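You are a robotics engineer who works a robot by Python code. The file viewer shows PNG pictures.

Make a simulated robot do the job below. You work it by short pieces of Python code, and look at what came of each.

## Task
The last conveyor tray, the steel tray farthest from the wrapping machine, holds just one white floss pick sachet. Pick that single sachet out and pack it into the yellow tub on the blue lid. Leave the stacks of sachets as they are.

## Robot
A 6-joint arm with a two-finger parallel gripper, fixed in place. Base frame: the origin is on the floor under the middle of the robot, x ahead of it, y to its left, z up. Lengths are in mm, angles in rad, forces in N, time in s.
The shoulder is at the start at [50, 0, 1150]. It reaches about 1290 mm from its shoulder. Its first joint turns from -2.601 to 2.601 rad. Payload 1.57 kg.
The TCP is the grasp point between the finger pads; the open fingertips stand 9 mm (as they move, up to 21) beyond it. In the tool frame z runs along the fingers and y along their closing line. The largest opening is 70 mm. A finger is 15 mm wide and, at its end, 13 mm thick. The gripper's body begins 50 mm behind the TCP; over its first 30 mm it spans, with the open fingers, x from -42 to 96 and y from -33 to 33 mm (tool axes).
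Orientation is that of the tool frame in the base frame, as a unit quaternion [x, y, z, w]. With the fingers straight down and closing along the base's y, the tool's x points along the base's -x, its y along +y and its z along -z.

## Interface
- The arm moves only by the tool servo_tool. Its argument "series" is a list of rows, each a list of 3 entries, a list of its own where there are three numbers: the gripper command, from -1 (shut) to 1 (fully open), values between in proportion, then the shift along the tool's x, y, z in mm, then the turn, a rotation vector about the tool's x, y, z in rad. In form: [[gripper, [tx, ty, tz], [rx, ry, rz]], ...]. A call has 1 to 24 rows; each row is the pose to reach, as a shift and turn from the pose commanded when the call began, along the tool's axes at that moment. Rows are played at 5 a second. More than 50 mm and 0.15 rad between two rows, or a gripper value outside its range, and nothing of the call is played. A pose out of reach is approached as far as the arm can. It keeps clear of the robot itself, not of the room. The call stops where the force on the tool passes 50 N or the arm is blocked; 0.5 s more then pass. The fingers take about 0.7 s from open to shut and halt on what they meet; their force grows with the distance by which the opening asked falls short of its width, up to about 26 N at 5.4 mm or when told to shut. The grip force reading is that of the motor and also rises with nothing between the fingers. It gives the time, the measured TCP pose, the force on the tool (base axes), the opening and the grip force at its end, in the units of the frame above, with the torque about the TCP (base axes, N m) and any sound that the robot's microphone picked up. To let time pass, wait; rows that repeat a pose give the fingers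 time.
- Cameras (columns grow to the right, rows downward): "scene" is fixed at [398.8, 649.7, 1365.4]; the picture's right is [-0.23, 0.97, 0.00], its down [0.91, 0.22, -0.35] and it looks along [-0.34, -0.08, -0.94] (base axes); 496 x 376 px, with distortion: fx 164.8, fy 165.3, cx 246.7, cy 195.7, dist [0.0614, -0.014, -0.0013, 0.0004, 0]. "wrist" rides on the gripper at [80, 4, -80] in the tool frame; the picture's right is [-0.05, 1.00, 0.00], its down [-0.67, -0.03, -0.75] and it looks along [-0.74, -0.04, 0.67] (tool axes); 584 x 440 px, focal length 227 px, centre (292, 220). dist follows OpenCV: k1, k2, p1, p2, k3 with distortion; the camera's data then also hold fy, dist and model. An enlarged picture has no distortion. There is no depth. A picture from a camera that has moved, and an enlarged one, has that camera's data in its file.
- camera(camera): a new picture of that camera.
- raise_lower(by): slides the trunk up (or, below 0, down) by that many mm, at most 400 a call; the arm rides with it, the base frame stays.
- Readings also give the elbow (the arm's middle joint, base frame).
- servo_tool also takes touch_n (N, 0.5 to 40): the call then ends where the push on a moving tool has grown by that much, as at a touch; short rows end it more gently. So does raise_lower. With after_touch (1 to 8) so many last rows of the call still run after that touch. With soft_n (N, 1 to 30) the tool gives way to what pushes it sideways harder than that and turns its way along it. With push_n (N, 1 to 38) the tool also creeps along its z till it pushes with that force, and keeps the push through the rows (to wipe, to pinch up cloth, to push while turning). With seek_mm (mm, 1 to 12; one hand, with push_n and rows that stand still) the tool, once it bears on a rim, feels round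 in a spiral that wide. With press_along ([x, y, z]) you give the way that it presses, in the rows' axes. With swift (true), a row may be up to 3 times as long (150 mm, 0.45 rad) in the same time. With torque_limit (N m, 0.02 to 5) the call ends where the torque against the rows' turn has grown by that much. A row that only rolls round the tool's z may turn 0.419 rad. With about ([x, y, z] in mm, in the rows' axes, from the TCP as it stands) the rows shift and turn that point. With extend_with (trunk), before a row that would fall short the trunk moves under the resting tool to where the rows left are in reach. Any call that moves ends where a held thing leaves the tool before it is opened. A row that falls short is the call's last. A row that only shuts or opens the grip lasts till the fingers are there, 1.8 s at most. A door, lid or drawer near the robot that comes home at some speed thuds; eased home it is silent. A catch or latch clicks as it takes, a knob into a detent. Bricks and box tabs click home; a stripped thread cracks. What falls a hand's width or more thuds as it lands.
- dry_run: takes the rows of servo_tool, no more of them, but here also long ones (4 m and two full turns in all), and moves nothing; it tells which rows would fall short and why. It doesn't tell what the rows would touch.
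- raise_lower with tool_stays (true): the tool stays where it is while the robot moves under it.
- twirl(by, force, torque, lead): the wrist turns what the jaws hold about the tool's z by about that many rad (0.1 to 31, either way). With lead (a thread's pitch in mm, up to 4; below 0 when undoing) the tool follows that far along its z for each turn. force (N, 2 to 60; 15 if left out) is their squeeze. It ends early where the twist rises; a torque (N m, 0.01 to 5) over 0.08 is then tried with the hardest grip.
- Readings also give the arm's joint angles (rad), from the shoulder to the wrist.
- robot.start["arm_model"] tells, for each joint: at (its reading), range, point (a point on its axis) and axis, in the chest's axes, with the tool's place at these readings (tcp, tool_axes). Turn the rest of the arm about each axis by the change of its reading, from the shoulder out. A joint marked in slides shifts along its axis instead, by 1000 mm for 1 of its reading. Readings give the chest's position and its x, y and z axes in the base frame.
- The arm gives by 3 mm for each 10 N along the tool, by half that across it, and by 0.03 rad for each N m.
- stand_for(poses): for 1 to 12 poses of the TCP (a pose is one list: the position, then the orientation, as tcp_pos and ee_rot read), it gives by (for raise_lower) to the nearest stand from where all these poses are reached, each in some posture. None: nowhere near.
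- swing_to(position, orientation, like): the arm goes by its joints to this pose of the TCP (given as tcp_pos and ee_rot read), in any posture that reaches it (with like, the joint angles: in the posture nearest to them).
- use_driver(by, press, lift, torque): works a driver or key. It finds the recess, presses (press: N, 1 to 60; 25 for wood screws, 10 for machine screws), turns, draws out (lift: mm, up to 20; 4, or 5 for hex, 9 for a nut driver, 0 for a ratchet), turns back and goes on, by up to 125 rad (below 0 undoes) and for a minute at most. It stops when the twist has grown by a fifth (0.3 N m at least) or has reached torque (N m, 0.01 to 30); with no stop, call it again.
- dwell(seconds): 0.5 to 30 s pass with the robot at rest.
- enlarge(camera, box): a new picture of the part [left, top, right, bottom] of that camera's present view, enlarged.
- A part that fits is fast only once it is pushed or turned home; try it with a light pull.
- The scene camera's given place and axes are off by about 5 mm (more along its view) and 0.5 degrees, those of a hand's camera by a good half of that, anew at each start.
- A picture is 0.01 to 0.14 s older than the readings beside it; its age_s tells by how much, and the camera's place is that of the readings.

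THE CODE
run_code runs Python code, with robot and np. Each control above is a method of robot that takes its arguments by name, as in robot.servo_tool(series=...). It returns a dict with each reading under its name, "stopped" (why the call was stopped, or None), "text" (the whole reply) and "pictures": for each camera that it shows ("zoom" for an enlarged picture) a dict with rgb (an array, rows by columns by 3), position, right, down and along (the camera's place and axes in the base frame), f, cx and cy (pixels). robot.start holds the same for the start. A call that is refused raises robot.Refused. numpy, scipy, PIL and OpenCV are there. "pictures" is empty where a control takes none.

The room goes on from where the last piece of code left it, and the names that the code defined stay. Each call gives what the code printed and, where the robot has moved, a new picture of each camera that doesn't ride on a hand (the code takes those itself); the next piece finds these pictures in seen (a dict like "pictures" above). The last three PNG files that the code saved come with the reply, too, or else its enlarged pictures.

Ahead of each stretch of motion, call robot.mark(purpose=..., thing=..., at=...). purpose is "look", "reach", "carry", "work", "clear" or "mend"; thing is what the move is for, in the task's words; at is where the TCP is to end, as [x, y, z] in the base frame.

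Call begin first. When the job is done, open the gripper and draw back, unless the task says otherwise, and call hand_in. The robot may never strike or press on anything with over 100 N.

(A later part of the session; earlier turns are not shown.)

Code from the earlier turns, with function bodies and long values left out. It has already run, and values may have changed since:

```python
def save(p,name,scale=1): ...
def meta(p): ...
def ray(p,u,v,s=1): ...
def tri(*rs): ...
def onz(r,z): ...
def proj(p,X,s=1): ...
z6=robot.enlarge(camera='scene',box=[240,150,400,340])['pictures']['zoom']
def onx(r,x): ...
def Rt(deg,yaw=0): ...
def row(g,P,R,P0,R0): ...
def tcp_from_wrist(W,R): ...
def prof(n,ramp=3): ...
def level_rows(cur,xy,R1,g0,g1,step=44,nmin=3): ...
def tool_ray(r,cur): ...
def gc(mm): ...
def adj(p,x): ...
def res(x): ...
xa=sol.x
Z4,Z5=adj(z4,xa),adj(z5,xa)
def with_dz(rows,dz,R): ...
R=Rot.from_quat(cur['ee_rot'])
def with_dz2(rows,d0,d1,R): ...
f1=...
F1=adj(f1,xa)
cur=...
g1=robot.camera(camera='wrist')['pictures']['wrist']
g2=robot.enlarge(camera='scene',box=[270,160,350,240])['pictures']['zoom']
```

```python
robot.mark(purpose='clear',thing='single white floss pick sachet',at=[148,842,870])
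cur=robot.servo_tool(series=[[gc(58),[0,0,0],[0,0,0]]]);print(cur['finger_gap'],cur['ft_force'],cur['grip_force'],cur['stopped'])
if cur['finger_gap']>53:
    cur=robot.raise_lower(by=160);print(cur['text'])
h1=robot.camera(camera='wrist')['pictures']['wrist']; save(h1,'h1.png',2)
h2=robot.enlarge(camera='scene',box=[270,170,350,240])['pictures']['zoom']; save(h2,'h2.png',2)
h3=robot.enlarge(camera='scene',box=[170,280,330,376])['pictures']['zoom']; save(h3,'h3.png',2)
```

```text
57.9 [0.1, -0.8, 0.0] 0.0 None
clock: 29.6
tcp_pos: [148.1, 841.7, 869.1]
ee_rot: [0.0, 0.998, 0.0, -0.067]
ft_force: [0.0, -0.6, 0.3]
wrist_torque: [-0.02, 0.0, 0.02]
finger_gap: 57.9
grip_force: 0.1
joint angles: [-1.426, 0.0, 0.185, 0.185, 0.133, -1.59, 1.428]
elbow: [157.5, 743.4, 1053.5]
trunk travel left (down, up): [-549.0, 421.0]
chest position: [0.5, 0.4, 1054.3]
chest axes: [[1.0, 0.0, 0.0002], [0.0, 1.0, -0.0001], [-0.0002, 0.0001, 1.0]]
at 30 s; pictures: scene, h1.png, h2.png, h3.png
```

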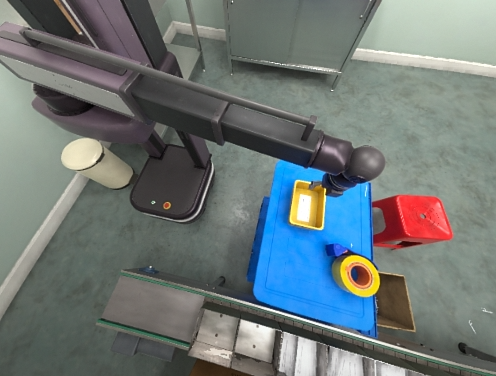

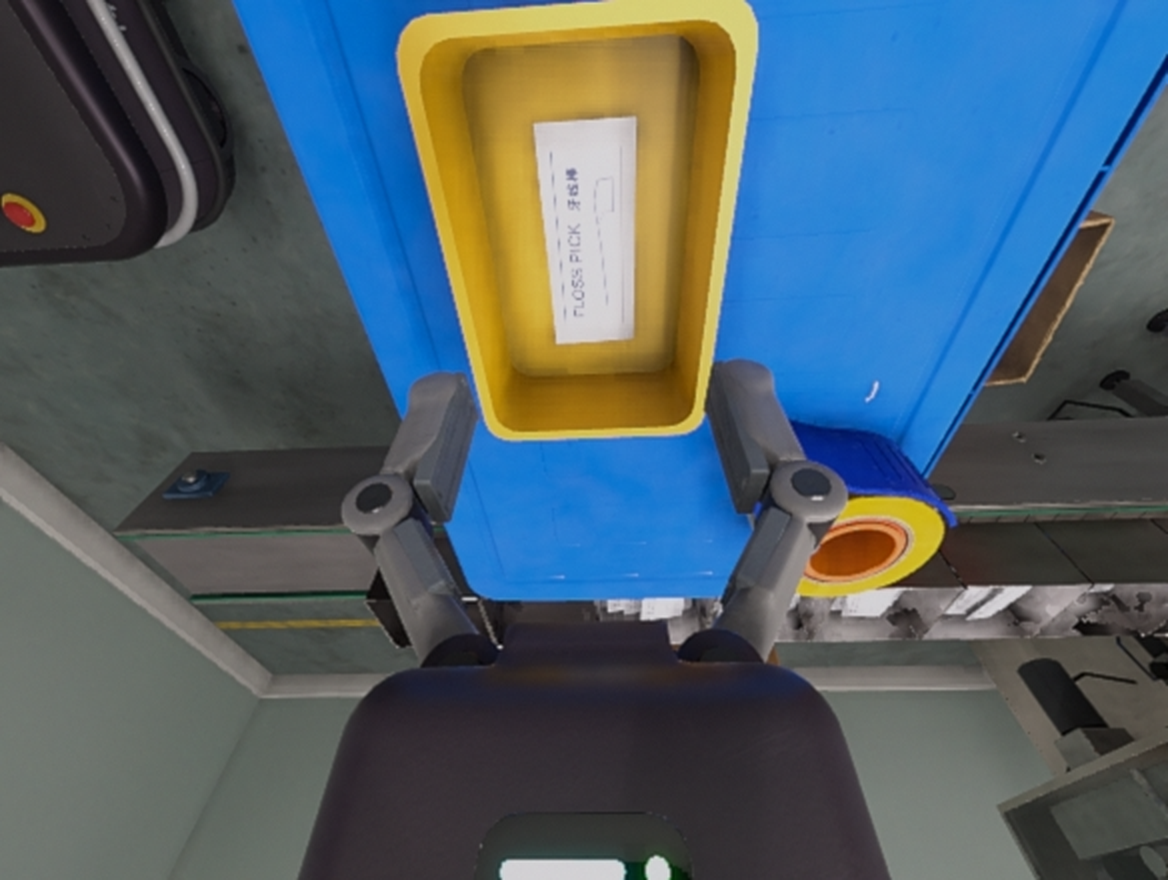

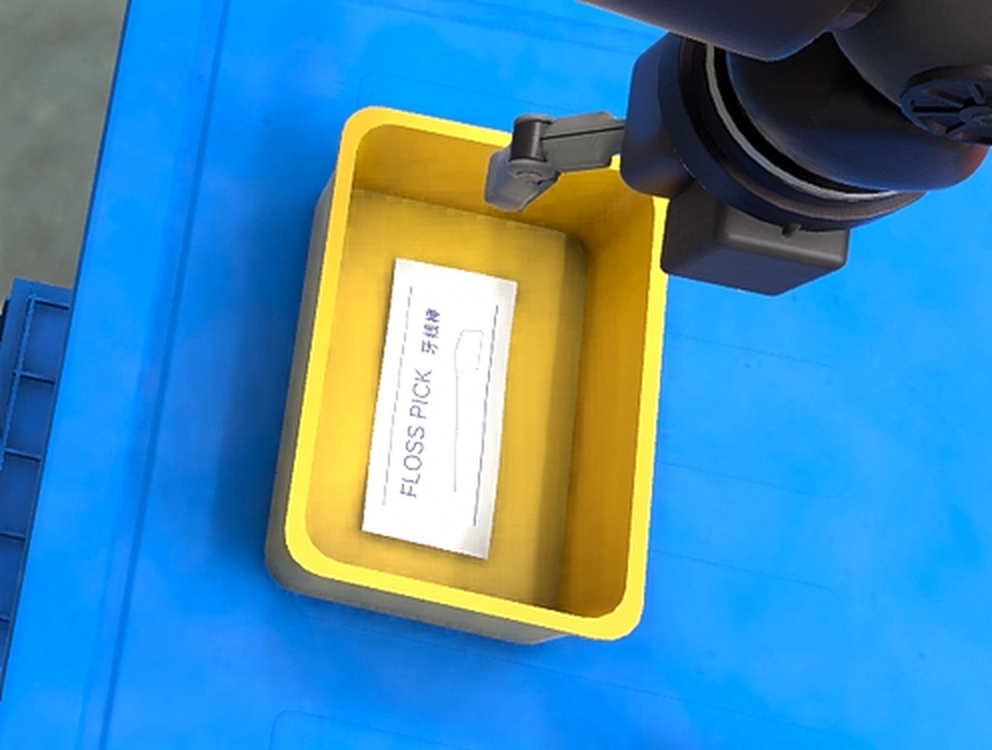

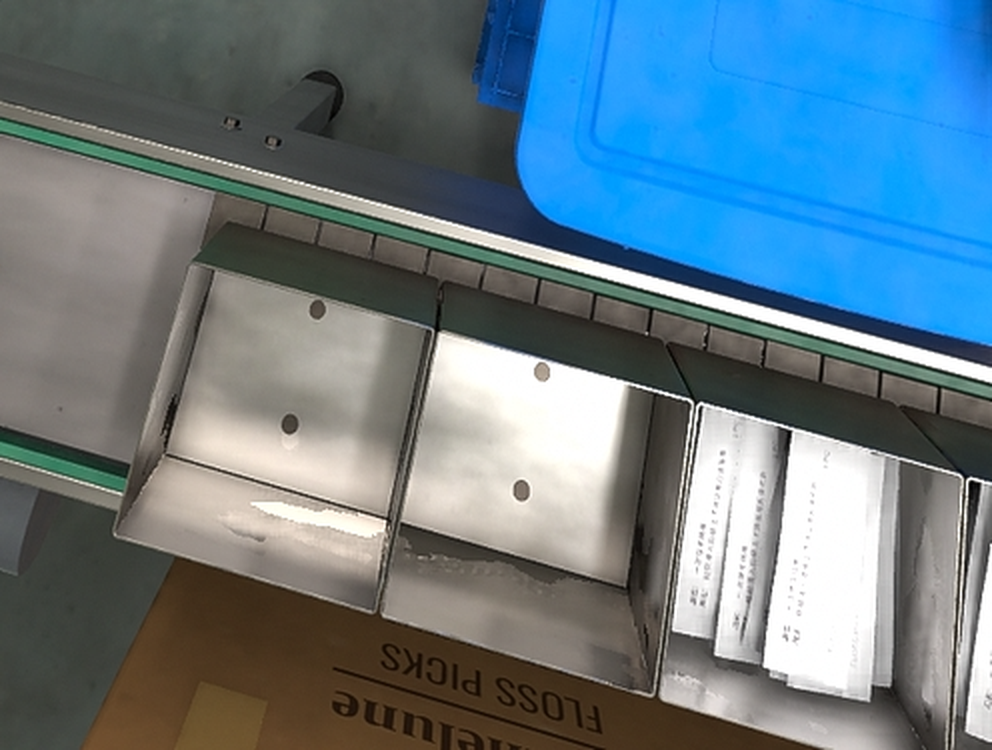

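Request:
hand_in()

```text
Handed in.
```

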